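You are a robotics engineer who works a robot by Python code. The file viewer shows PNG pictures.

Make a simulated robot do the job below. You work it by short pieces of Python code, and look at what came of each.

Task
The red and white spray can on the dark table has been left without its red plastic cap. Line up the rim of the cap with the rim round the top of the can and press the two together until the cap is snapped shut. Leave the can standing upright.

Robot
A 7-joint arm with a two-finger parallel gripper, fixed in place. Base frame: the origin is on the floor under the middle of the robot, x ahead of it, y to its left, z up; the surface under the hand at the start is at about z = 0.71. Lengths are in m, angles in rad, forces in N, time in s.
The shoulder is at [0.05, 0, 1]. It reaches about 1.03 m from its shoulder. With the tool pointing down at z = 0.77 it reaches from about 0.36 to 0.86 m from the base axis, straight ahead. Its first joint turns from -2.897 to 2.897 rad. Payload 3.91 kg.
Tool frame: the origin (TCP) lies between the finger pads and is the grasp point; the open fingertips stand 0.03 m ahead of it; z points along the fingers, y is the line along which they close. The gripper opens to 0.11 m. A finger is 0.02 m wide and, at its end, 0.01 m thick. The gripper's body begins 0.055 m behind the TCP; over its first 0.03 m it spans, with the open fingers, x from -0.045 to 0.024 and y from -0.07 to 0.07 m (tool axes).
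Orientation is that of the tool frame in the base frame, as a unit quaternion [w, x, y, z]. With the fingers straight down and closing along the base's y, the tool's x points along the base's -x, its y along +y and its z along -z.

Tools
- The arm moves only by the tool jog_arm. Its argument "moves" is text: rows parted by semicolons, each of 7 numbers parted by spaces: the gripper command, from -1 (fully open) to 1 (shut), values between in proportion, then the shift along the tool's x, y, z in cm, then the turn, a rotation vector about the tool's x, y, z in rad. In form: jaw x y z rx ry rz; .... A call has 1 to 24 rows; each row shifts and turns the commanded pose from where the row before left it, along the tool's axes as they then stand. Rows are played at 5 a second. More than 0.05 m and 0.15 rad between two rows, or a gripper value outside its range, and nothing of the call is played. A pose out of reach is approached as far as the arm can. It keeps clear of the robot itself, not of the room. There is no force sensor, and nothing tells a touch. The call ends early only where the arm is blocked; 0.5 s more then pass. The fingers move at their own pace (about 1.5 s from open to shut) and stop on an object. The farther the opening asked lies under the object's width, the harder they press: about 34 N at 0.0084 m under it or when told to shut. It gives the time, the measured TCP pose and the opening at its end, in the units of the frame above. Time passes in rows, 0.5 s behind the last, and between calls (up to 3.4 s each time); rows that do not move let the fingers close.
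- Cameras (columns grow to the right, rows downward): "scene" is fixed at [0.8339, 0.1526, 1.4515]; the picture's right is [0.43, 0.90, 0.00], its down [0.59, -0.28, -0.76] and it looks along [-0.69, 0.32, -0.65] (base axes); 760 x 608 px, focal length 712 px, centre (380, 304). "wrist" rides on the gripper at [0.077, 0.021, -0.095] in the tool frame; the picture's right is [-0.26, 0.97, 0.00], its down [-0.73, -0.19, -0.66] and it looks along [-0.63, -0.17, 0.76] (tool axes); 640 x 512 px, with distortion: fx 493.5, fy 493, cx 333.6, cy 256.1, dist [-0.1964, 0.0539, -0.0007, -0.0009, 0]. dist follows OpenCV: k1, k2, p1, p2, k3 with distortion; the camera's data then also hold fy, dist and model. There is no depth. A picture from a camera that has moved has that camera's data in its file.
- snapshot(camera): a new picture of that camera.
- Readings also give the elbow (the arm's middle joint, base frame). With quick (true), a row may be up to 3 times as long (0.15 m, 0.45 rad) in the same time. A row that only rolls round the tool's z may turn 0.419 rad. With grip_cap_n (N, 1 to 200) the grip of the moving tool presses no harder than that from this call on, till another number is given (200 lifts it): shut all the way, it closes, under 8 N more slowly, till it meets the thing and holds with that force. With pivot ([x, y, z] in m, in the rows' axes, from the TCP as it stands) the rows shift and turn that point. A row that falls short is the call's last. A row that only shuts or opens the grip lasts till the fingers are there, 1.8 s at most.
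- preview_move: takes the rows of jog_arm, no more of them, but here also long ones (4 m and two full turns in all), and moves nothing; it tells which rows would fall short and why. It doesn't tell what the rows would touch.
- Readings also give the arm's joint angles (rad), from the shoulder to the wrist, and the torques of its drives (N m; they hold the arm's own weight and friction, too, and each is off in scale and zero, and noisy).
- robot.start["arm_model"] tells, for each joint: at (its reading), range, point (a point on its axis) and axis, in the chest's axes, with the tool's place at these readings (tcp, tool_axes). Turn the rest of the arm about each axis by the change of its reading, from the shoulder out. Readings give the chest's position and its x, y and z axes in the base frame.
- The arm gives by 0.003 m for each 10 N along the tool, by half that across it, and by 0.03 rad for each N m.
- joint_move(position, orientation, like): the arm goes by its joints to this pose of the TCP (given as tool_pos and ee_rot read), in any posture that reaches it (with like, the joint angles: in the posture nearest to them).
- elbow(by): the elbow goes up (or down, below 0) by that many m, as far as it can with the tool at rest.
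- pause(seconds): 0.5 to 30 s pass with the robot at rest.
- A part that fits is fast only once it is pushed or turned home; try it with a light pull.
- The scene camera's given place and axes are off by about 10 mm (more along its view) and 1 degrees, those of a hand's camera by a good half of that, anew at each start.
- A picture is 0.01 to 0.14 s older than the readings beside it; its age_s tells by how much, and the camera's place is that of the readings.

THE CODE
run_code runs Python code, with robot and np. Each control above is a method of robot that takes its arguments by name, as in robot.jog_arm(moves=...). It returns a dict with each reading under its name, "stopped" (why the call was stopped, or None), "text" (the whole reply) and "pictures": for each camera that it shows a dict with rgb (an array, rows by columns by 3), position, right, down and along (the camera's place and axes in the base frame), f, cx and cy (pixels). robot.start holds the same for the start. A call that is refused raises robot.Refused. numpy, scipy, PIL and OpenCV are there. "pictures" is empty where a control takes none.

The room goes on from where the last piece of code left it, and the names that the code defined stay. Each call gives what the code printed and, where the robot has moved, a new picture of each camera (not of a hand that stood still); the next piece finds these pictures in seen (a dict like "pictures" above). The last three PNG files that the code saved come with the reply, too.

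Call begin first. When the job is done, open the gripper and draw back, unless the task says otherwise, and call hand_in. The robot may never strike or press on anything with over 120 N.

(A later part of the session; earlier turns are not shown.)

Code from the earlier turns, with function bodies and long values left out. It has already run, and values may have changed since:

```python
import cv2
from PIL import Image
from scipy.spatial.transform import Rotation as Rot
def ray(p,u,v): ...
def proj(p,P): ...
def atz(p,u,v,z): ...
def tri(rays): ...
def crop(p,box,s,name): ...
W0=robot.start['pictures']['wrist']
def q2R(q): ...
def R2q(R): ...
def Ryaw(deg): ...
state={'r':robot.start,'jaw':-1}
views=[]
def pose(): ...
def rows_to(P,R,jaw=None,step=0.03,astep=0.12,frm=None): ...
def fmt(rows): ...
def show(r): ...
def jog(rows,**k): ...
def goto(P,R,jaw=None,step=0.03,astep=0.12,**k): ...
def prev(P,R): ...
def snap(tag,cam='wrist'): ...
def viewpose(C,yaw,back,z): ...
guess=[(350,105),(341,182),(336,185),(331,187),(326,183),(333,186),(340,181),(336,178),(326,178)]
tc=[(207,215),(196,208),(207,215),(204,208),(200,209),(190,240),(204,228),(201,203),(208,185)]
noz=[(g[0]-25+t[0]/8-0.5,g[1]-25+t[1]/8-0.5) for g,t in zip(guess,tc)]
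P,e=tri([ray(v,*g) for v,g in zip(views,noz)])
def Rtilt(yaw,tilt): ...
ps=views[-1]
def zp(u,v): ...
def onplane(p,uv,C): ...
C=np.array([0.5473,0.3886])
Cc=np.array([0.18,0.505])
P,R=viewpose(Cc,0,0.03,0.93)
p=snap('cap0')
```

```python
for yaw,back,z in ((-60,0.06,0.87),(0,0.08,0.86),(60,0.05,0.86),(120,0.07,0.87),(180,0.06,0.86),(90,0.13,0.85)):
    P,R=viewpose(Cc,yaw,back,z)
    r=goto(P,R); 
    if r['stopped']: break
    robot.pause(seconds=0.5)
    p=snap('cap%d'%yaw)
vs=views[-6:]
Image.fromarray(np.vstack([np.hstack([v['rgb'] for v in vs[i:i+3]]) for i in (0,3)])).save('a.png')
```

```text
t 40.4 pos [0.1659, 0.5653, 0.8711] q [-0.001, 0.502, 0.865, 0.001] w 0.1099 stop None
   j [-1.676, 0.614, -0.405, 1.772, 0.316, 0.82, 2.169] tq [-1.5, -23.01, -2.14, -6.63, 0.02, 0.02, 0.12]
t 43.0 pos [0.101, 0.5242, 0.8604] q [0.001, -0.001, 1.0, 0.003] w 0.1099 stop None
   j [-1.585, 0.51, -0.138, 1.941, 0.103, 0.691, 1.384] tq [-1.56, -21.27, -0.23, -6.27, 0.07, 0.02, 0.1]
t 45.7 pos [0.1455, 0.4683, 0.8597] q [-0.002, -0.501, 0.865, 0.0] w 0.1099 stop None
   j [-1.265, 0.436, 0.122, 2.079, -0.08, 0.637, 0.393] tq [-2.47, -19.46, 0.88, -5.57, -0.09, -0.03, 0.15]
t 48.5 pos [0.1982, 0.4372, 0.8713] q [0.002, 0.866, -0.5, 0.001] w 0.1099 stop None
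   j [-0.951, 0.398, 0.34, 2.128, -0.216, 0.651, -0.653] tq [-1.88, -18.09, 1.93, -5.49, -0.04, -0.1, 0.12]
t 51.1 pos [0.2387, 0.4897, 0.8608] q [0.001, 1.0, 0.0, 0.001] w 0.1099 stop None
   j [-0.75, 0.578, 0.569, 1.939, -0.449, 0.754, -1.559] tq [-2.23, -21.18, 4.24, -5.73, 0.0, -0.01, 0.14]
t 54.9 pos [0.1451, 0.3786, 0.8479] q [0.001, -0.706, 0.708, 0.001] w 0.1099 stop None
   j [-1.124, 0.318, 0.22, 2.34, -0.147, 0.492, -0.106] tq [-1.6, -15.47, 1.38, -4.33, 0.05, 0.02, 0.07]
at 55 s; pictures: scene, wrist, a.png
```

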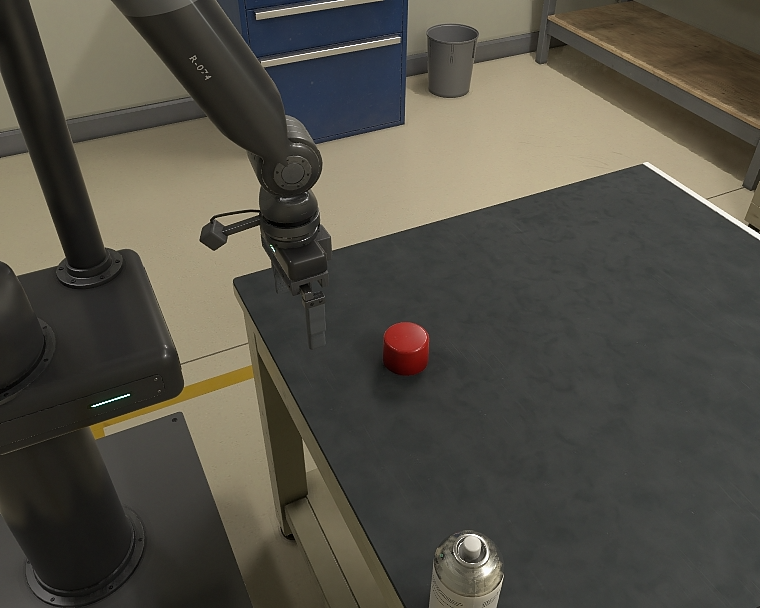

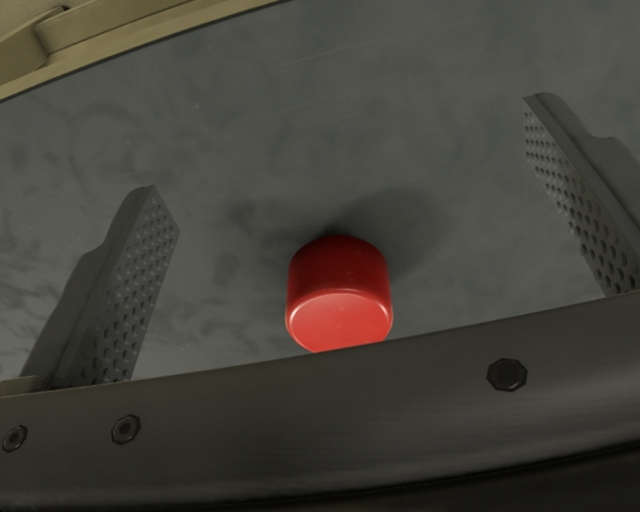

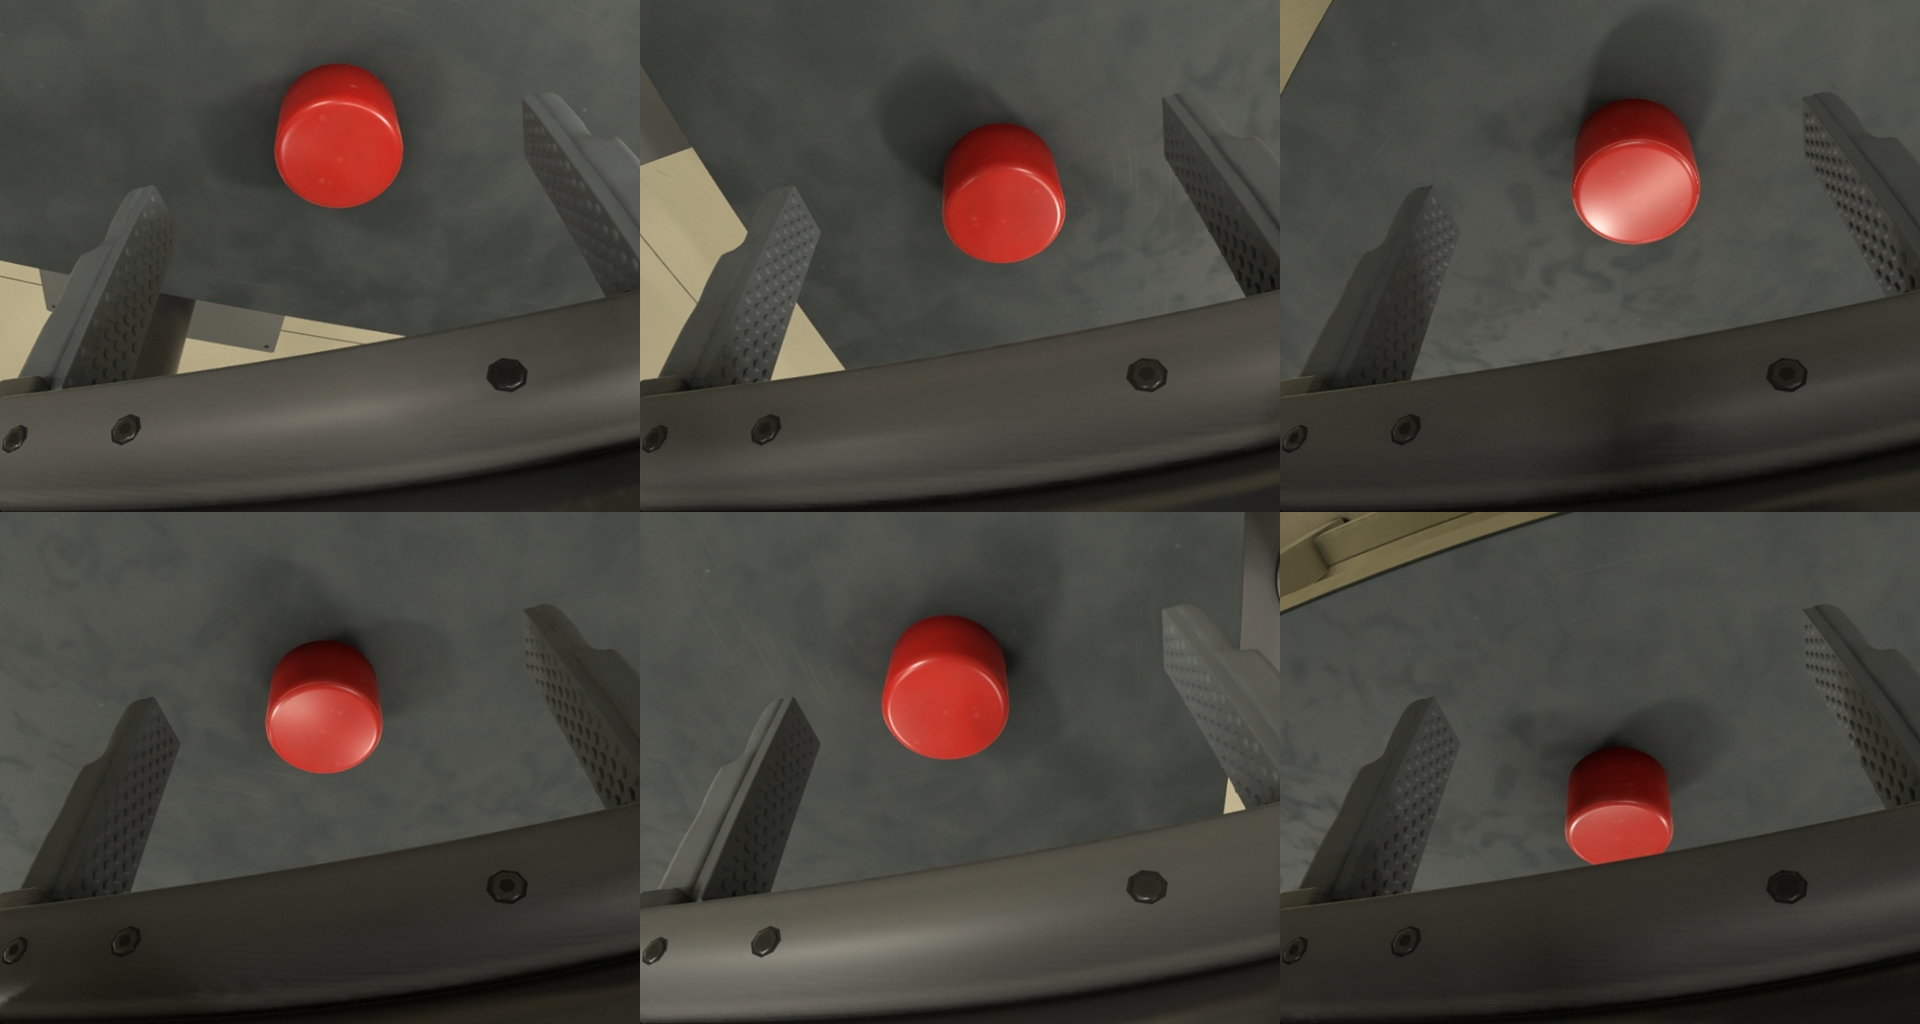

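```python
from scipy.optimize import least_squares
from scipy.spatial import ConvexHull
from scipy import ndimage as ndi
def camtool(v):
    p,R=v['pose']; Rc=np.stack([v['right'],v['down'],v['along']],1)
    return R.T@(v['position']-p), R.T@Rc
cts=[camtool(v) for v in views]
print(np.round([c[0] for c in cts],4)[:5])
t_ct=np.mean([c[0] for c in cts],0); R_ct=Rot.from_matrix([c[1] for c in cts]).mean().as_matrix()
print(t_ct,R_ct)
def mkcam(v,corr,dp=None):
    p,R=v['pose']
    if dp is not None:
        p=p+dp[:3]; R=Rot.from_rotvec(dp[3:]).as_matrix()@R
    Rc=R@R_ct@Rot.from_rotvec(corr[3:]).as_matrix()
    c={k:v[k] for k in('f','fy','cx','cy','dist')}
    c.update(position=p+R@(t_ct+corr[:3]),right=Rc[:,0],down=Rc[:,1],along=Rc[:,2]); return c
TV=dict(views[0]); TV['pose']=(np.zeros(3),np.eye(3))
fc=np.array([[.01,-.055,.03],[-.01,-.055,.03],[.01,.055,.03],[-.01,.055,.03]])
print(proj(mkcam(TV,np.zeros(6)),fc))
def redness(rgb):
    a=rgb.astype(float); return a[...,0]-0.5*(a[...,1]+a[...,2])
def red_outline(rgb,near=None):
    rd=redness(rgb); m=(rd>25)&(rgb[...,0].astype(float)>1.25*rgb[...,1])
    m=ndi.binary_fill_holes(m); lab,n=ndi.label(m)
    k=1+np.argmax(ndi.sum(m,lab,range(1,n+1))) if near is None else lab[near[1],near[0]]
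    m=lab==k
    c=max(cv2.findContours(m.astype(np.uint8),0,1)[0],key=len)[:,0].astype(float)
    cs=ndi.gaussian_filter1d(c,4,axis=0,mode='wrap'); t=np.roll(cs,-1,0)-np.roll(cs,1,0); t/=np.linalg.norm(t,axis=1)[:,None]
    nrm=np.stack([t[:,1],-t[:,0]],1); nrm*=np.sign(np.sum(nrm*(cs-cs.mean(0))))
    out=[];s=np.arange(-5,5.01,0.25)
    R_=rgb[...,0].astype(float)
    for q,nn in zip(cs[::4],nrm[::4]):
        pts=q+s[:,None]*nn; pr=ndi.map_coordinates(rd,[pts[:,1],pts[:,0]],order=1)
        hi=pr[4:10].mean(); lo=pr[-4:].mean(); th=(hi+lo)/2
        i=np.where((pr[:-1]>=th)&(pr[1:]<th))[0]
        if len(i)==0: continue
        i=i[-1]; out.append(q+nn*(s[i]+0.25*(pr[i]-th)/(pr[i]-pr[i+1])))
    return np.array(out)
th=np.linspace(0,2*np.pi,120,endpoint=False)
def cap_pts(r0,r1,h,f):
    prof=[(r0,0)]+[(r1-f+f*np.cos(a),h-f+f*np.sin(a)) for a in np.linspace(0,np.pi/2,6)]
    return np.vstack([np.stack([r*np.cos(th),r*np.sin(th),np.full_like(th,z)],1) for r,z in prof])
def hull_d(uv,pts):
    eq=ConvexHull(uv).equations; return (pts@eq[:,:2].T+eq[:,2]).max(1)
capv=[v for v in views if v['tag'].startswith('cap')]
for v in capv:
    o=red_outline(v['rgb']); 
    o=o[(o[:,1]>4)&(o[:,1]<395-0.155*o[:,0]-4)]
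    v['ol']=o
crop(views[1],(120,160,210,250),10,'a.png');crop(views[1],(490,80,580,170),10,'b.png')
```

```text
[[ 0.0775  0.0197 -0.0956]
 [ 0.0785  0.0198 -0.094 ]
 [ 0.0759  0.0203 -0.0948]
 [ 0.0773  0.0212 -0.0938]
 [ 0.0763  0.0217 -0.0949]]
[ 0.07723138  0.02053659 -0.09485158] [[-2.58711096e-01 -7.29775913e-01 -6.32847284e-01]
 [ 9.65954661e-01 -1.95182737e-01 -1.69809576e-01]
 [ 4.02073817e-04 -6.55233406e-01  7.55426385e-01]]
[[155.57405965 198.41291849]
 [183.2502691  245.91419888]
 [516.109026   114.08978341]
 [518.97380465 173.60983744]]
at 55 s; pictures: a.png, b.png
```

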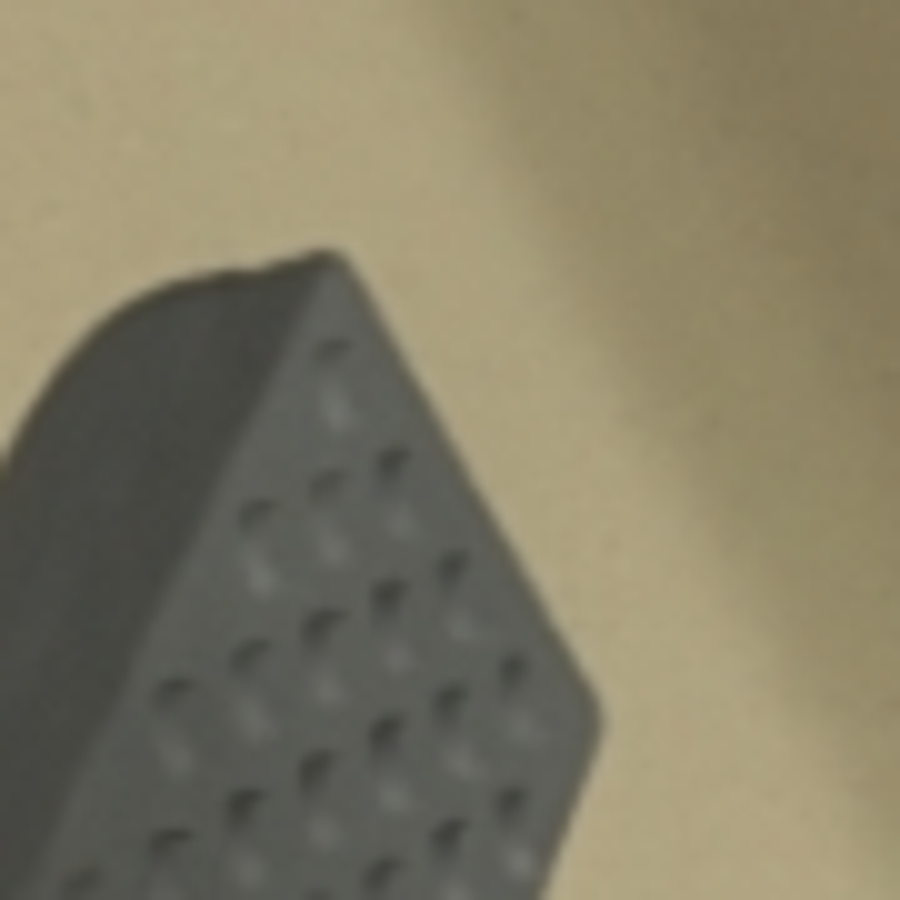

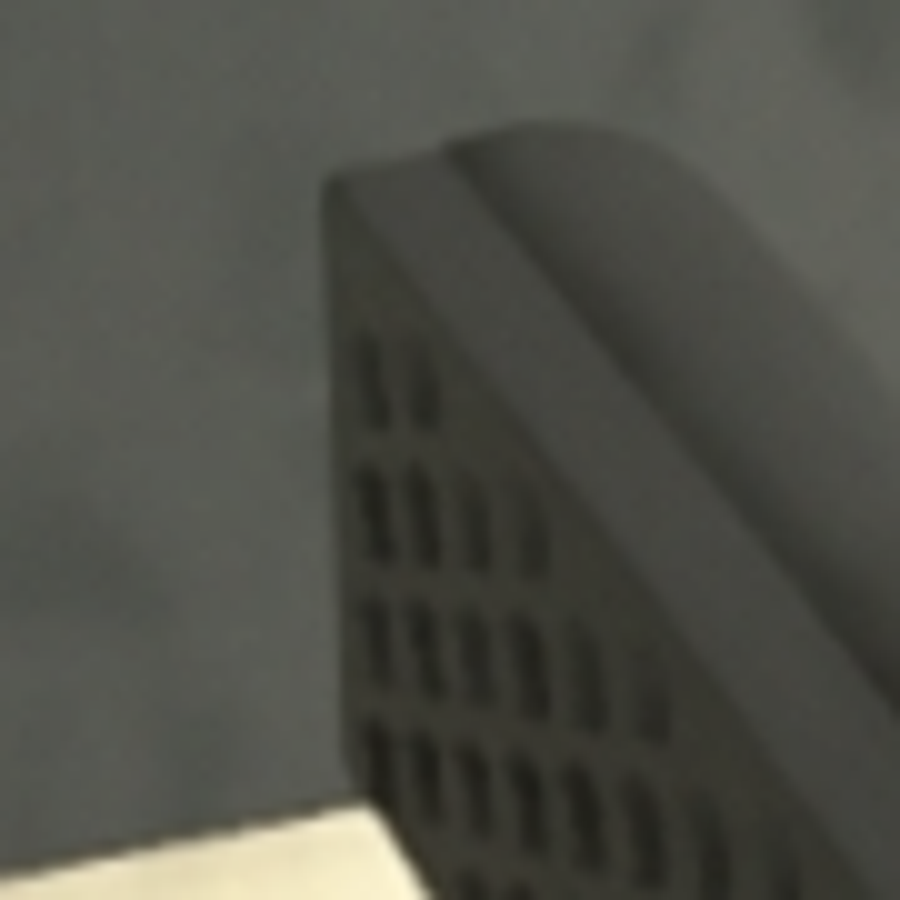

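```python
rr=robot.snapshot(camera='wrist'); print({k:v for k,v in rr.items() if k not in('pictures','text')}); print(state['r']['tool_pos'],state['r']['ee_rot'])
w=dict(W0); w['pose']=(np.array(robot.start['tool_pos']),q2R(robot.start['ee_rot']))
t_ct,R_ct=camtool(w); R_ct=Rot.from_matrix(R_ct).as_matrix(); print(t_ct)
def fixpose(v):
    Rc=Rot.from_matrix(np.stack([v['right'],v['down'],v['along']],1)).as_matrix()
    R=Rc@R_ct.T; v['pose']=(v['position']-R@t_ct,R); return v
for v in views:
    old=v['pose'][0]; fixpose(v); print(v['tag'],np.round((v['pose'][0]-old)*1000,1))
def snap(tag,cam='wrist'):
    r=robot.snapshot(camera=cam); p=dict(r['pictures'][cam]); p['tag']=tag
    if cam=='wrist': fixpose(p); views.append(p)
    return p
crop(views[9],(310,220,360,270),8,'a.png')
```

```text
{'stopped': None, 'taken': ''}
[0.1451, 0.3786, 0.8479] [0.001, -0.706, 0.708, 0.001]
[ 0.0794  0.0206 -0.0953]
can0 [ 2.  -1.   0.4]
can0 [ 1.  -0.9 -1.2]
can60 [ 2.3  2.9 -0.3]
can120 [-1.2  1.7 -1.5]
can180 [-3.1 -0.8 -0.2]
can90 [-1.7  2.6 -0.7]
can-10 [ 0.6 -1.2 -0.8]
can-60 [ 1.2 -3.5  0.4]
can-120 [-2.9 -1.9 -2.7]
canA [ 1.  -1.5 -1.1]
canside [1.6 0.5 1.8]
cap0 [ 1.8 -0.7  0.9]
cap-60 [-0.9 -3.7 -0.1]
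cap0 [ 1.2 -1.7  1. ]
cap60 [0.2 2.6 0.2]
cap120 [-3.5  1.8  0.4]
cap180 [-3.5 -1.1 -0.9]
cap90 [-0.5 -0.3 -0.6]
at 55 s; pictures: a.png
```

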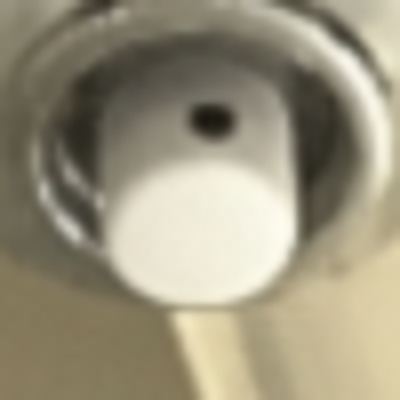

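```python
t_ct=np.mean([c[0] for c in cts],0); R_ct=Rot.from_matrix([c[1] for c in cts]).mean().as_matrix()
for v in views: fixpose(v)
for v,g in zip(views,noz): v['noz']=g
views[9]['noz']=(310+201/8-0.5,220+232/8-0.5)
views[10]['noz']=zp(459,250)
fo=np.array([(152.7,184.2),(180.2,231.5),(521.5,97.2),(523.8,156.5)])
use=[v for v in views if 'noz' in v or 'ol' in v]
def res(x,usef=True):
    corr=x[:6]; N=x[6:9]; cp=x[9:12]; r0,r1,h,f=x[12:16]; fz,fw,fy=x[16:19]; out=[]
    CP=cap_pts(r0,r1,h,f)+cp
    for i,v in enumerate(use):
        dp=x[19+6*i:25+6*i]; c=mkcam(v,corr,dp)
        if 'noz' in v: out+=list((proj(c,N)[0]-v['noz'])/0.6)
        else: out+=list(hull_d(proj(c,CP),v['ol'])/1.0)
        out+=list(dp[:3]/0.0005)+list(dp[3:]/0.001)
    F=np.array([[fw,-fy,fz],[-fw,-fy,fz],[fw,fy,fz],[-fw,fy,fz]])
    out+=list((proj(mkcam(TV,corr),F)-fo).ravel()/(0.7 if usef else 1e3))
    out+=[(fz-0.03)/0.002,(fw-0.01)/0.001,(fy-0.055)/0.0005]+list(corr[:3]/0.005)+list(corr[3:]/0.01)
    return np.array(out)
x0=np.r_[np.zeros(6),0.5473,0.3886,0.86,0.18,0.505,0.71,0.033,0.033,0.05,0.004,0.03,0.01,0.055,np.zeros(6*len(use))]
for uf in (False,True):
    s=least_squares(res,x0,x_scale=0.001,args=(uf,)); x=s.x
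    sd=np.sqrt(np.diag(np.linalg.inv(s.jac.T@s.jac)))
    print('cost',s.cost,len(s.fun)); print('corr',x[:6].round(4),'noz',x[6:9].round(4),'cap',x[9:16].round(4),'fing',x[16:19].round(4)); print('sd',(sd[:19]*1000).round(1))
print((x[19:].reshape(-1,6)*1000).round(1))
corr=x[:6]
```

```text
cost 36.52477166787873 777
corr [-0.002  -0.0032 -0.009  -0.0064  0.0135 -0.0017] noz [0.5473 0.3887 0.8752] cap [0.1787 0.5194 0.7159 0.0326 0.0322 0.0468 0.0066] fing [0.03  0.01  0.055]
sd [1.2 1.  2.7 4.4 3.8 3.8 0.2 0.2 2.  0.2 0.2 2.1 0.2 0.2 1.  1.4 2.  1.
 0.5]
cost 40.738118076930796 777
corr [-0.0032 -0.003  -0.0038 -0.0064  0.0111  0.0013] noz [0.5473 0.3887 0.8718] cap [0.1789 0.5193 0.7124 0.0324 0.032  0.0464 0.0064] fing [0.0273 0.0097 0.0556]
sd [0.8 0.4 1.8 3.6 1.5 1.6 0.2 0.2 1.4 0.2 0.2 1.5 0.1 0.1 0.9 1.3 1.5 0.1
 0.4]
[[-0.1  0.  -0.   0.   0.1  0. ]
 [ 0.9  0.2  0.5  0.1 -0.6  0.1]
 [-0.5 -0.3 -0.4 -0.3  0.4  0.1]
 [-0.4 -0.3 -0.2 -0.2  0.2  0.1]
 [-0.5  0.8  0.5  0.5  0.4 -0.2]
 [ 0.2 -0.4 -0.2 -0.3 -0.1 -0.1]
 [ 0.2  0.5  0.   0.2 -0.1  0.2]
 [-0.2  0.5 -0.3  0.3  0.1 -0. ]
 [-0.  -0.7  0.3 -0.4  0.1  0.1]
 [ 0.6  0.   0.5 -0.1 -0.6  0.1]
 [-0.1 -0.2 -0.7  0.1  0.3 -0.1]
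 [-0.4 -0.2  0.2 -0.1  0.3 -0. ]
 [ 0.1 -0.1  0.1 -0.1 -0.   0. ]
 [ 0.3  0.3 -0.5  0.3 -0.   0.1]
 [-0.4 -0.8 -0.7 -0.6  0.2 -0. ]
 [ 0.4 -0.8  0.1 -0.5 -0.2 -0.1]
 [-0.   0.8  0.1  0.4  0.1 -0.2]
 [ 0.   0.9  0.6  0.8 -0.1  0.1]]
at 55 s; pictures: none, as the robot has not moved
```

```python
xcal=x.copy(); CAP=xcal[9:12].copy(); capdim=xcal[12:16].copy(); NOZ=xcal[6:9].copy()
state['cmd']=pose()
log=[]
def go(P,R,jaw=None,step=0.03,astep=0.12,**k):
    P=np.array(P,float)
    r=jog(rows_to(P,R,jaw,step,astep,frm=state['cmd']),**k)
    state['cmd']=(P,R); err(); return r
def err():
    P,R=state['cmd']; p,Rm=pose(); e=np.r_[(p-P),Rot.from_matrix(Rm@R.T).as_rotvec()]; log.append(e); print('   meas-cmd mm/mrad',(e*1000).round(1)); return e
def wait(s=0.5):
    state['r']=robot.pause(seconds=s); return err()
def camerr(p):
    P,R=state['cmd']; pp,Rm=p['pose']; e=np.r_[(pp-P),Rot.from_matrix(Rm@R.T).as_rotvec()]; print('   cam-cmd mm/mrad',(e*1000).round(1)); return e
go([CAP[0],CAP[1],0.85],Ryaw(30)); wait(); camerr(snap('pre1'))
go([CAP[0],CAP[1],0.805],Ryaw(30),step=0.015); wait(); camerr(snap('pre2'))
```

```text
t 57.7 pos [0.1796, 0.5205, 0.8512] q [0.002, -0.259, 0.966, 0.0] w 0.1099 stop None
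   j [-1.375, 0.541, -0.058, 1.909, 0.044, 0.691, 0.766] tq [-2.17, -22.66, -0.02, -6.52, 0.01, 0.02, 0.15]
   meas-cmd mm/mrad [ 0.7  1.2  1.2  1.  -3.9  0.3]
   meas-cmd mm/mrad [ 0.7  1.4  1.2 -1.4 -2.4 -1.6]
   cam-cmd mm/mrad [-1.   0.6  1.8  0.6 -3.5  2. ]
t 59.2 pos [0.1796, 0.5194, 0.8067] q [0.001, -0.259, 0.966, -0.001] w 0.1099 stop None
   j [-1.367, 0.621, -0.049, 1.92, 0.047, 0.602, 0.763] tq [-1.88, -23.54, 0.26, -5.24, -0.04, -0.1, 0.08]
   meas-cmd mm/mrad [ 0.7  0.1  1.7 -1.4 -2.4  0.3]
   meas-cmd mm/mrad [ 0.7  0.2  1.2 -0.9 -4.4  0.3]
   cam-cmd mm/mrad [ 0.2 -0.2 -0.4  0.1 -2.4  2.5]
at 60 s; pictures: scene, wrist
```

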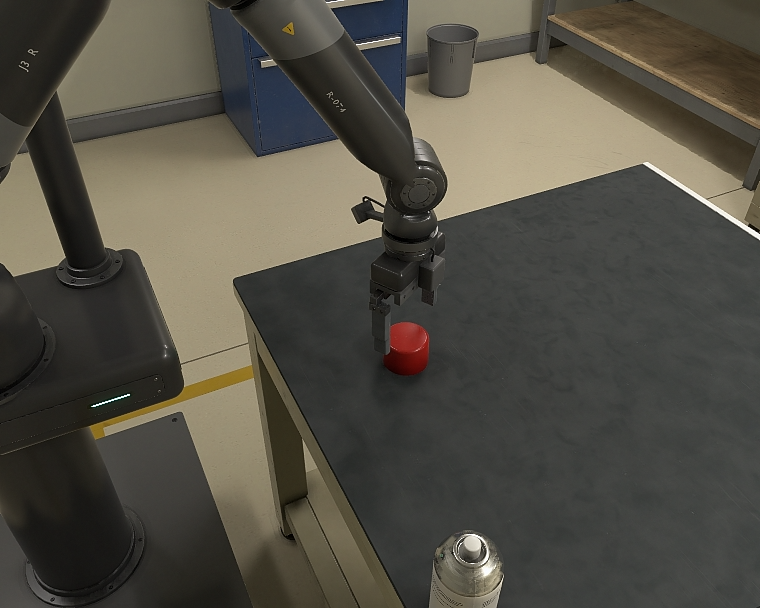

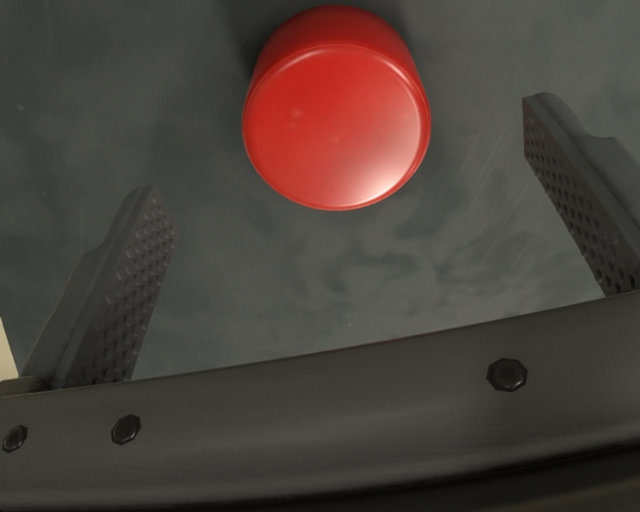

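```python
def rebase(e):
    P,R=state['cmd']; state['cmd']=(P+np.array(e[:3])/1000,Rot.from_rotvec(np.array(e[3:])/1000).as_matrix()@R)
rebase([0.3,0.5,1.0,-0.5,-3,0.6])
def capfit_tool(p,ol=None,free_tilt=False,x0=(0,0,0.035)):
    c=mkcam(TV,corr); CP=cap_pts(*capdim)*np.array([1,1,-1])
    def f(x):
        R=Rot.from_rotvec([x[3],x[4],0]).as_matrix() if free_tilt else np.eye(3)
        return hull_d(proj(c,CP@R.T+x[:3]),ol)
    s=least_squares(f,np.r_[x0,0,0] if free_tilt else np.array(x0,float),x_scale=0.001,loss='soft_l1',f_scale=0.5)
    return s.x,np.sqrt(np.mean(s.fun**2))
p=views[-1]; print(capfit_tool(p,red_outline(p['rgb']),x0=(0,0,0.09)))
go([CAP[0],CAP[1],0.775],Ryaw(30),step=0.01); wait(); p=snap('pre3'); camerr(p)
print(capfit_tool(p,red_outline(p['rgb']),x0=(0,0,0.06)))
go([CAP[0],CAP[1],0.751],Ryaw(30),step=0.008); wait(); p=snap('pre4'); camerr(p)
o=red_outline(p['rgb']); o=o[o[:,1]<395-0.155*o[:,0]-6]
print(capfit_tool(p,o))
```

```text
(array([-0.00080709,  0.0002845 ,  0.09321574]), np.float64(0.1425172624533477))
t 60.8 pos [0.1786, 0.5194, 0.7744] q [0.001, -0.259, 0.966, -0.001] w 0.1099 stop None
   j [-1.365, 0.679, -0.044, 1.92, 0.051, 0.545, 0.763] tq [-1.72, -24.03, 0.16, -5.27, -0.02, -0.1, 0.08]
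   meas-cmd mm/mrad [-0.3  0.1 -0.6 -1.4 -2.4  0.3]
   meas-cmd mm/mrad [-0.1  0.1 -0.4 -0.9 -4.4  0.3]
   cam-cmd mm/mrad [-1.5  0.4 -0.3 -0.3 -2.5  1.7]
(array([-0.00186497, -0.00018081,  0.06262061]), np.float64(0.19286412789875823))
t 62.5 pos [0.1787, 0.5204, 0.7523] q [0.001, -0.259, 0.966, -0.001] w 0.1099 stop None
   j [-1.36, 0.726, -0.04, 1.911, 0.051, 0.506, 0.759] tq [-1.42, -23.94, 0.06, -4.54, -0.04, -0.08, 0.06]
   meas-cmd mm/mrad [-0.2  1.1  1.3 -1.4 -2.4  0.3]
   meas-cmd mm/mrad [-0.1  0.8  1.2 -0.9 -4.4  0.3]
   cam-cmd mm/mrad [-1.4  1.   0.6 -0.8 -2.   1.6]
(array([-0.00019376, -0.00013878,  0.03969233]), np.float64(0.24548624248898235))
at 63 s; pictures: scene, wrist
```

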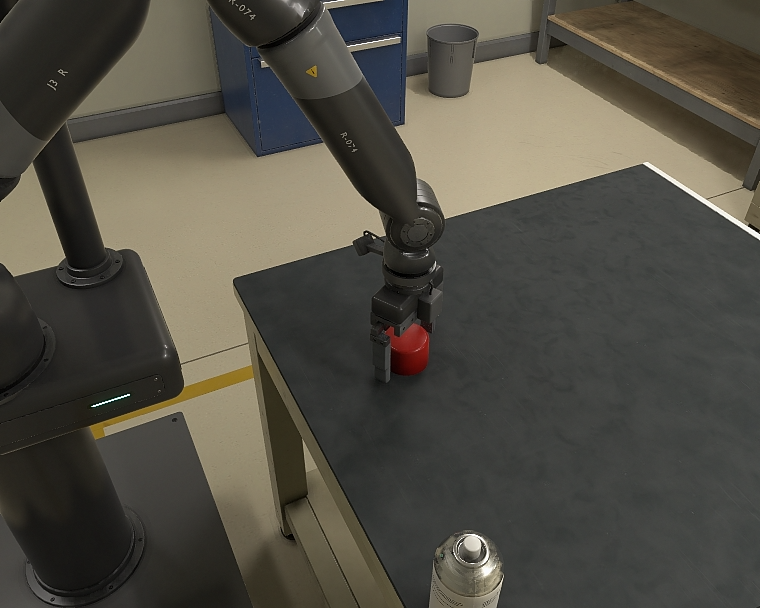

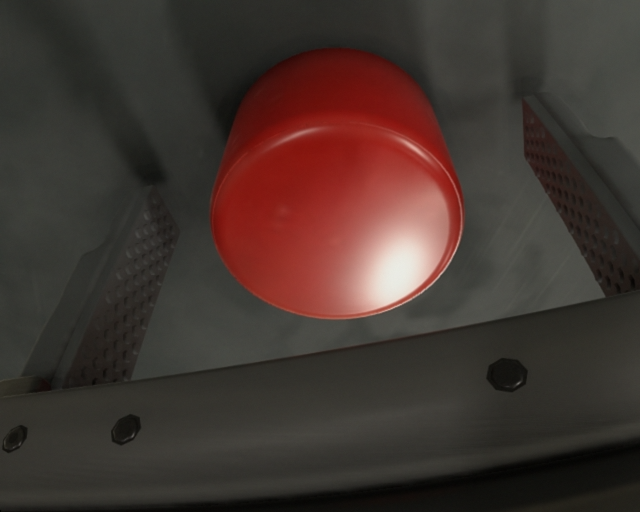

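```python
z6=[0]*6
jog([[-0.35]+z6,[-0.35]+z6])
jog([[1]+z6]*6,grip_cap_n=28); wait(0.5)
p=snap('grip'); o=red_outline(p['rgb']); 
go([CAP[0],CAP[1],0.80],Ryaw(30),step=0.01); wait(); p=snap('lift'); camerr(p)
o=red_outline(p['rgb']); 
im=p['rgb'].copy()
for q in o: cv2.circle(im,(int(round(q[0])),int(round(q[1]))),1,(0,255,0),-1)
Image.fromarray(im).save('a.png')
```

```text
t 64.2 pos [0.1787, 0.5204, 0.7518] q [-0.002, -0.26, 0.966, 0.0] w 0.074 stop None
   j [-1.354, 0.726, -0.035, 1.913, 0.054, 0.504, 0.754] tq [-2.05, -24.2, 0.11, -4.61, -0.02, -0.03, 0.11]
t 66.2 pos [0.1787, 0.5205, 0.7526] q [-0.002, -0.26, 0.966, 0.0] w 0.0645 stop None
   j [-1.354, 0.724, -0.035, 1.913, 0.054, 0.506, 0.756] tq [-1.76, -24.03, 0.37, -4.67, 0.03, -0.1, 0.06]
   meas-cmd mm/mrad [-0.2  1.2  1.6 -1.   3.9  2.2]
t 68.1 pos [0.178, 0.5193, 0.8002] q [-0.002, -0.26, 0.966, 0.0] w 0.0645 stop None
   j [-1.358, 0.63, -0.04, 1.922, 0.047, 0.59, 0.761] tq [-2.39, -22.83, 0.03, -5.26, -0.1, 0.01, 0.15]
   meas-cmd mm/mrad [-0.9  0.   0.2 -1.   3.9  2.2]
   meas-cmd mm/mrad [-1.   0.  -0.2 -1.   3.9  2.2]
   cam-cmd mm/mrad [-1.1 -1.7 -0.9  1.1  4.3  1.3]
at 69 s; pictures: scene, wrist, a.png
```

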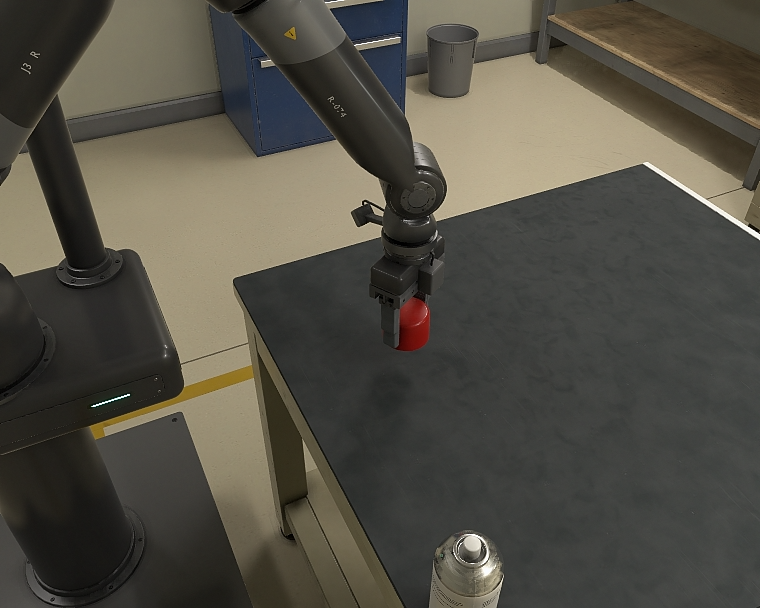

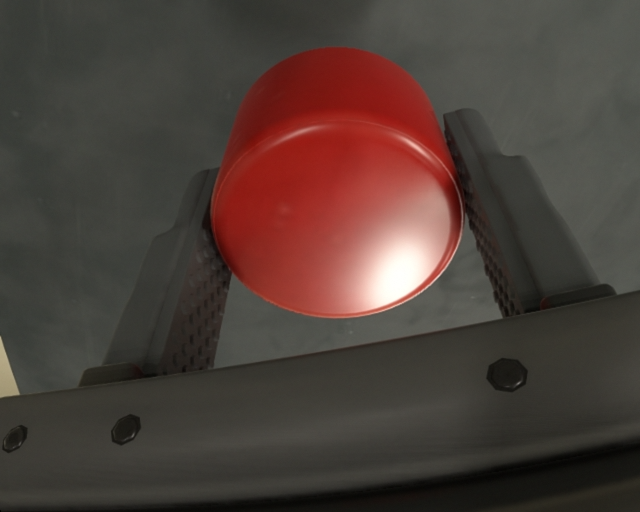

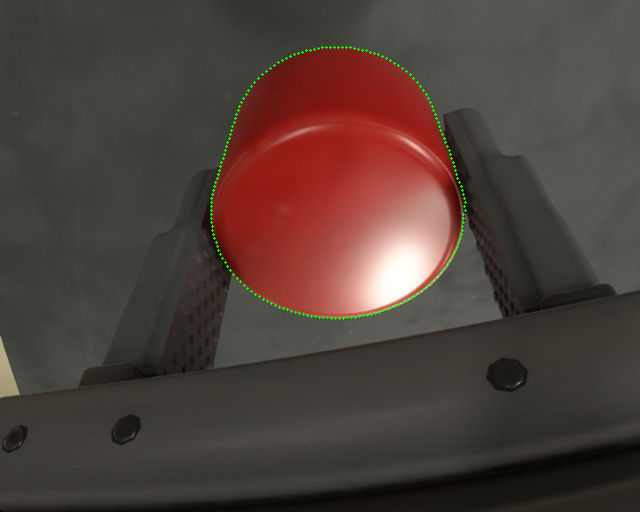

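```python
print(capfit_tool(p,o),capfit_tool(p,o,True))
go([CAP[0],CAP[1],0.97],Ryaw(30),step=0.03)
go([NOZ[0],NOZ[1],0.97],Ryaw(30),step=0.025); wait(); p=snap('over1'); camerr(p)
go([NOZ[0],NOZ[1],0.935],Ryaw(30),step=0.01); wait(); p=snap('over2'); camerr(p)
```

```text
(array([-1.58031265e-04,  4.78528237e-05,  4.00869402e-02]), np.float64(0.30959290012525653)) (array([-1.35481150e-04,  5.83075736e-06,  4.00855850e-02,  1.83088840e-03,
        1.36170733e-03]), np.float64(0.30415991981959406))
t 70.2 pos [0.1796, 0.5185, 0.9696] q [-0.002, -0.26, 0.966, 0.0] w 0.0645 stop None
   j [-1.356, 0.368, -0.038, 1.833, 0.021, 0.941, 0.784] tq [-1.95, -19.53, 0.25, -7.9, -0.06, 0.02, 0.07]
   meas-cmd mm/mrad [ 0.7 -0.8 -0.4 -1.   3.9  2.2]
t 73.9 pos [0.5473, 0.3899, 0.9725] q [-0.002, -0.26, 0.966, 0.0] w 0.0645 stop None
   j [-0.78, 0.581, -0.173, 1.489, 0.11, 1.084, 0.059] tq [-2.76, -25.16, -0.93, -7.73, -0.1, -0.1, 0.13]
   meas-cmd mm/mrad [ 0.   1.2  2.5 -1.   3.9  2.2]
   meas-cmd mm/mrad [-0.4  1.3  2.5 -1.   3.9  2.2]
   cam-cmd mm/mrad [0.4 1.2 1.4 1.6 1.3 1.6]
t 75.6 pos [0.5482, 0.3904, 0.935] q [-0.002, -0.26, 0.966, 0.0] w 0.0645 stop None
   j [-0.775, 0.618, -0.164, 1.522, 0.113, 1.012, 0.054] tq [-2.37, -25.1, -0.67, -8.18, -0.04, 0.06, 0.14]
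   meas-cmd mm/mrad [ 0.9  1.7  0.  -1.   3.9  2.2]
   meas-cmd mm/mrad [ 0.9  1.8  0.2 -1.   3.9  2.2]
   cam-cmd mm/mrad [ 1.5 -0.6 -0.3  0.8  3.   1.5]
at 76 s; pictures: scene, wrist
```

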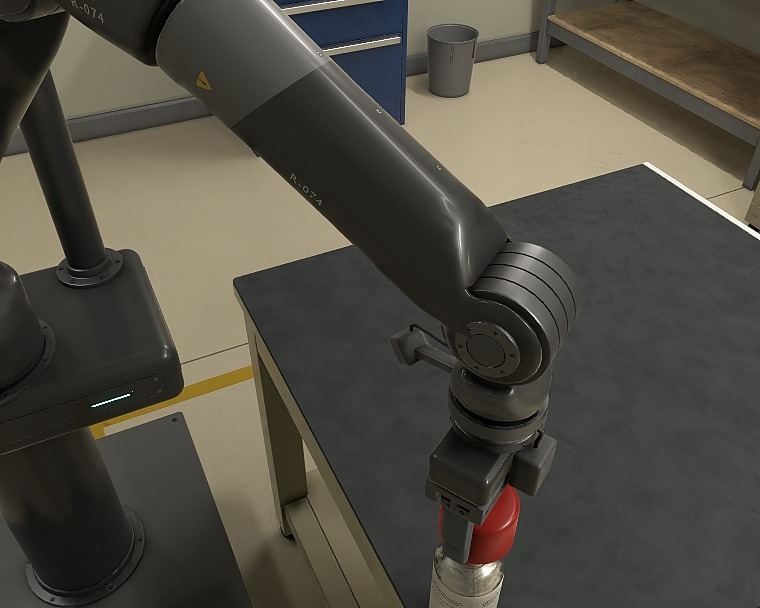

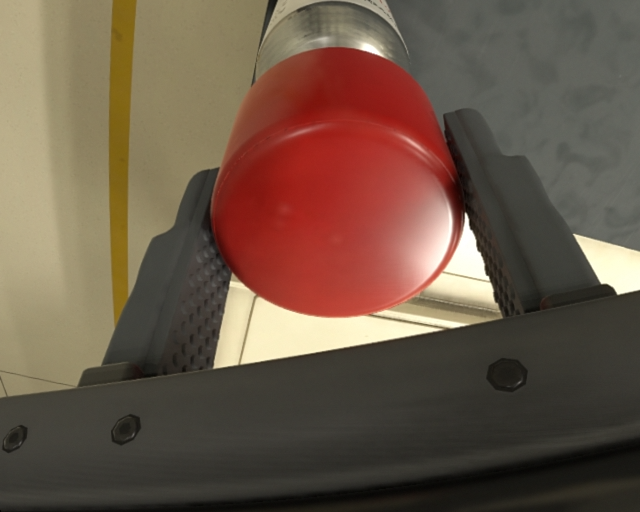

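```python
i=[id(v) for v in use].index(id(ps)); cs_=mkcam(ps,corr,xcal[19+6*i:25+6*i])
for nm,uv in dict(noztop=(458,245),ringL=(343,365),ringR=(600,322),d1L=(300,425),d1R=(680,372),shL=(258,530),shR=(745,455),labL=(254,572),labR=(758,488),bodyL=(345,1070),bodyR=(848,1070)).items():
    print(nm,onplane(cs_,zp(*uv),NOZ[:2]))
def circ(C,r,z): return np.stack([C[0]+r*np.cos(th),C[1]+r*np.sin(th),np.full_like(th,z)],1)
def overlay(p,c,curves,box,s,name,flip=False):
    im=np.array(Image.fromarray(p['rgb']).crop(box).resize(((box[2]-box[0])*s,(box[3]-box[1])*s),Image.BICUBIC))
    for P,col in curves:
        for q in (proj(c,P)-box[:2]+0.5)*s: cv2.circle(im,(int(round(q[0])),int(round(q[1]))),1,col,-1)
    Image.fromarray(im[::-1,::-1] if flip else im).save(name)
overlay(ps,cs_,[(circ(NOZ,0.0322,0.835),(0,255,0))],(230,180,400,320),6,'a.png',True)
go([NOZ[0],NOZ[1],0.918],Ryaw(30),step=0.008); wait(); p=snap('over3'); camerr(p)
overlay(p,mkcam(p,corr),[(circ(NOZ,0.0322,0.835),(0,255,0))],(220,0,460,140),5,'b.png')
```

```text
noztop (np.float64(0.0001), np.float64(0.8726))
ringL (np.float64(0.0167), np.float64(0.8604))
ringR (np.float64(-0.0156), np.float64(0.8602))
d1L (np.float64(0.0234), np.float64(0.8539))
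d1R (np.float64(-0.0244), np.float64(0.8523))
shL (np.float64(0.0311), np.float64(0.8417))
shR (np.float64(-0.0309), np.float64(0.8406))
labL (np.float64(0.0326), np.float64(0.8364))
labR (np.float64(-0.0319), np.float64(0.8361))
bodyL (np.float64(0.0336), np.float64(0.7675))
bodyR (np.float64(-0.0327), np.float64(0.7554))
t 77.1 pos [0.5478, 0.3895, 0.9173] q [-0.002, -0.26, 0.966, 0.0] w 0.0645 stop None
   j [-0.771, 0.637, -0.159, 1.539, 0.117, 0.976, 0.052] tq [-1.95, -24.98, -0.74, -7.63, -0.04, -0.11, 0.11]
   meas-cmd mm/mrad [ 0.5  0.8 -0.7 -1.   3.9  2.2]
   meas-cmd mm/mrad [ 1.3  0.1 -1.2 -1.   3.9  2.2]
   cam-cmd mm/mrad [-0.6  1.6 -1.5  1.5  3.4  4.4]
at 78 s; pictures: scene, wrist, a.png, b.png
```

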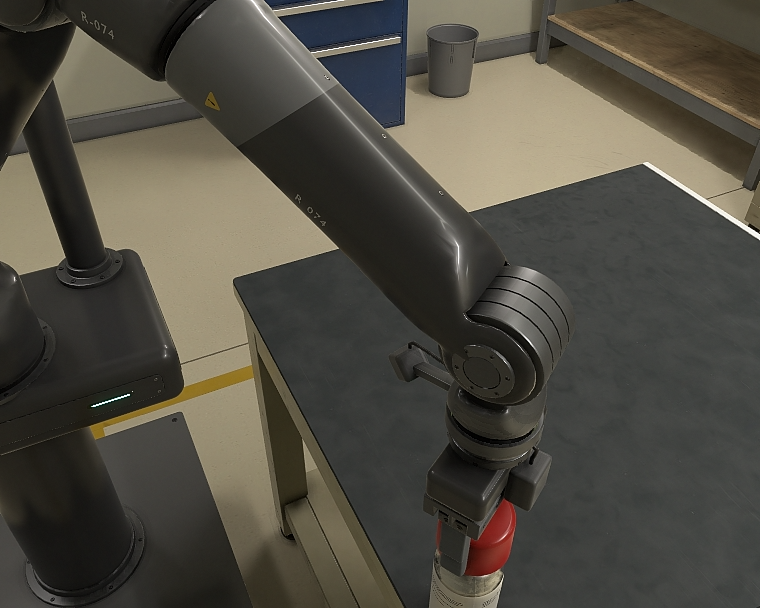

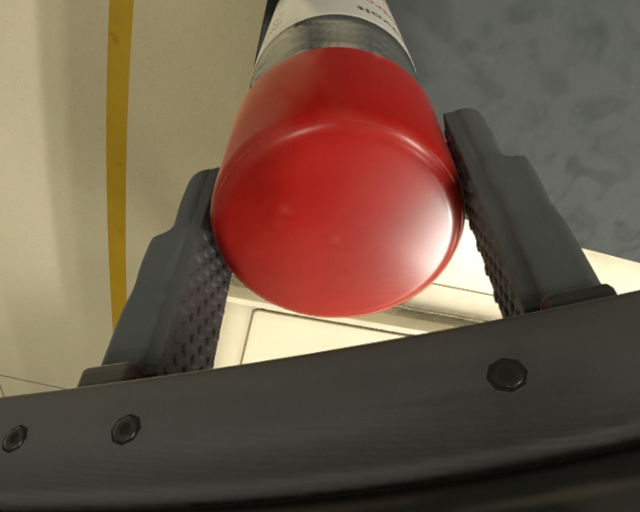

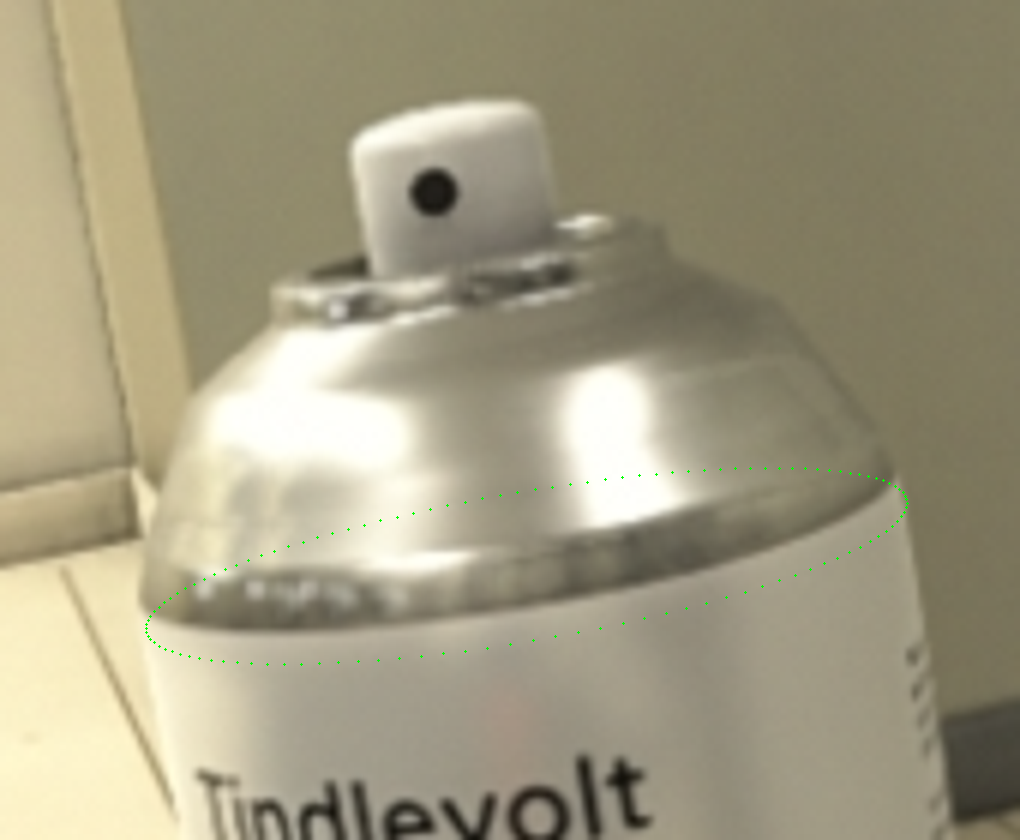

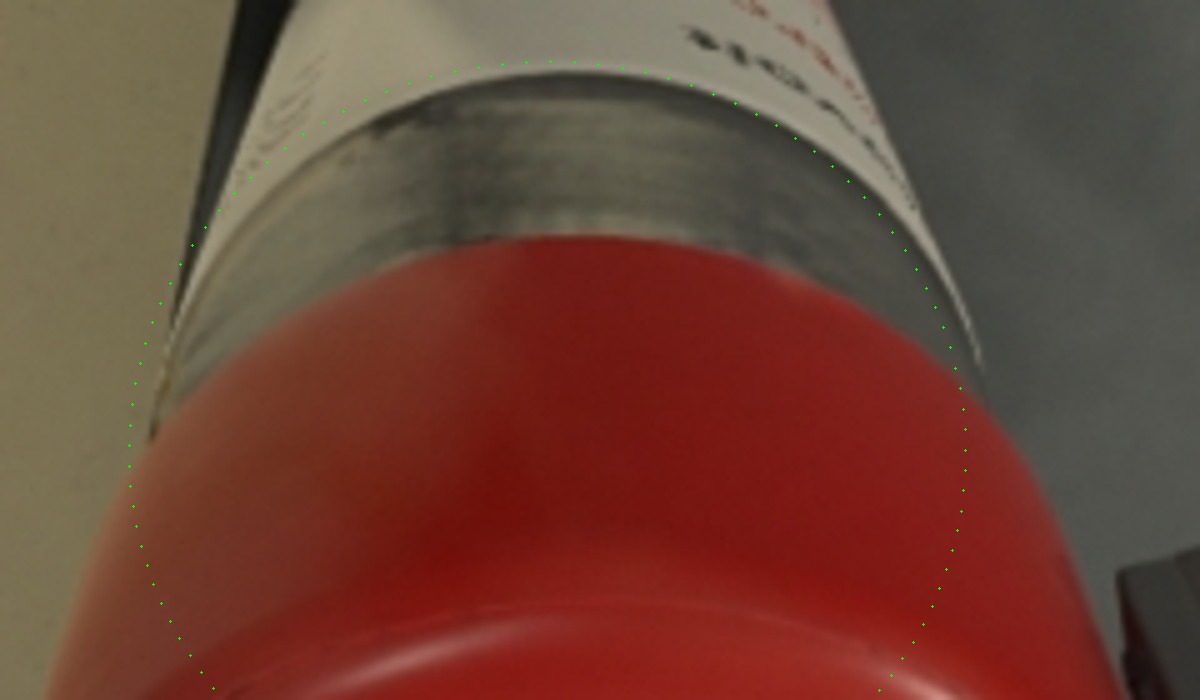

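```python
ZL=0.838; RL=0.0323
def label_fit(p,zt,x0=(0,0),name=None,free=False):
    c=mkcam(TV,corr); g=cv2.GaussianBlur(p['rgb'].astype(float).min(2),(0,0),0.6)
    x=np.array(x0,float); a0=np.arctan2(0.021,0.077); an=a0+np.radians(np.linspace(-58,58,40))
    for it,wd in enumerate((0.004,0.0015)):
        pts=[]
        for a in an:
            rs=RL+np.linspace(-wd,wd,61); P=np.stack([x[0]+rs*np.cos(a),x[1]+rs*np.sin(a),np.full_like(rs,zt)],1); uv=proj(c,P)
            if uv[:,1].min()<0 and it==1: continue
            pr=ndi.map_coordinates(g,[uv[:,1],uv[:,0]],order=3,mode='nearest'); d=np.gradient(pr); k=np.argmax(d)
            if 1<k<59: pts.append(P[k,:2])
        pts=np.array(pts)
        s=least_squares(lambda y:(np.linalg.norm(pts-y,axis=1)-RL)*1000,x,loss='cauchy',f_scale=0.15,x_scale=0.001); x=s.x
    s2=least_squares(lambda y:(np.linalg.norm(pts-y[:2],axis=1)-y[2])*1000,np.r_[x,RL],loss='cauchy',f_scale=0.15,x_scale=0.001)
    print('can in tool mm',(x*1000).round(2),'mad',np.median(abs(s.fun)).round(2),len(pts),'free r',(s2.x*1000).round(2))
    if name: overlay(p,c,[(circ(x,RL,zt),(0,255,0)),(circ((0,0),RL,zt),(255,255,0))],(220,0,460,140),5,name)
    return x
label_fit(views[-2],0.935-ZL); label_fit(views[-1],0.9175-ZL,name='a.png')
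```

```text
can in tool mm [ 0.05 -0.4 ] mad 0.04 29 free r [ 0.65 -0.25 31.79]
can in tool mm [-0.71 -0.24] mad 0.03 39 free r [-0.51 -0.19 32.12]
at 78 s; pictures: a.png
```

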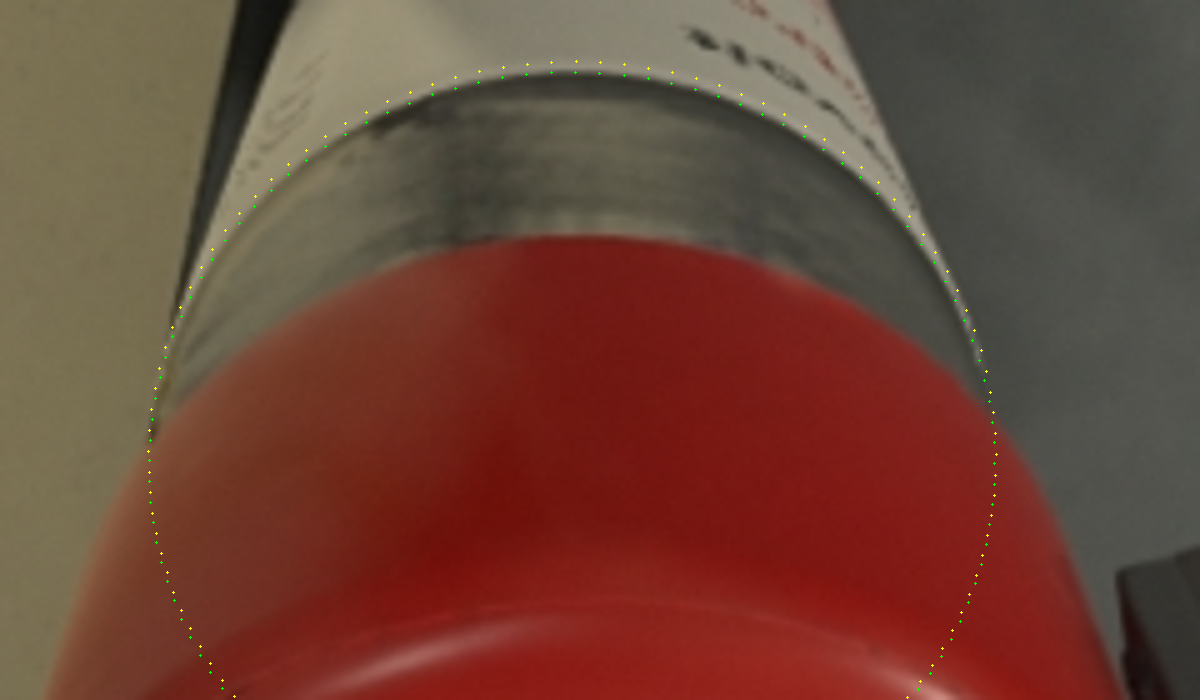

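```python
XY=NOZ[:2].copy()
go([*XY,0.903],Ryaw(30),step=0.005); wait(); p=snap('over4'); camerr(p); label_fit(p,0.903-ZL)
go([*XY,0.892],Ryaw(30),step=0.004); wait(); p=snap('over5'); camerr(p); d=label_fit(p,0.892-ZL,name='a.png')
o=red_outline(p['rgb']); print(capfit_tool(p,o,True))
sc=snap('s','scene'); crop(sc,(400,490,540,608),6,'b.png')
```

```text
t 78.8 pos [0.5483, 0.3887, 0.9013] q [-0.002, -0.26, 0.966, 0.0] w 0.0645 stop None
   j [-0.77, 0.656, -0.155, 1.55, 0.119, 0.946, 0.051] tq [-2.0, -26.28, -0.78, -7.48, -0.03, 0.01, 0.09]
   meas-cmd mm/mrad [ 1.  -0.  -1.7 -1.   3.9  2.2]
   meas-cmd mm/mrad [ 1.  -0.  -1.5 -1.   3.9  2.2]
   cam-cmd mm/mrad [-0.1  1.1 -1.6  1.5  2.7  1.8]
can in tool mm [-0.75 -0.22] mad 0.01 40 free r [-0.76 -0.22 32.31]
t 80.3 pos [0.5486, 0.3892, 0.8891] q [-0.002, -0.26, 0.966, 0.0] w 0.0645 stop None
   j [-0.766, 0.67, -0.152, 1.557, 0.12, 0.925, 0.049] tq [-2.24, -25.81, -0.66, -7.59, -0.05, 0.08, 0.13]
   meas-cmd mm/mrad [ 1.3  0.5 -2.9 -1.   3.9  2.2]
   meas-cmd mm/mrad [ 1.3  0.6 -2.9 -1.   3.9  2.2]
   cam-cmd mm/mrad [-1.2 -0.1 -3.1  2.   2.   3. ]
can in tool mm [-0.74 -0.03] mad 0.02 40 free r [-0.84 -0.05 32.38]
(array([-1.38804915e-04,  8.52260668e-05,  4.02248092e-02, -3.19969362e-03,
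        6.15198108e-03]), np.float64(0.44168627649086106))
at 81 s; pictures: scene, wrist, a.png, b.png
```

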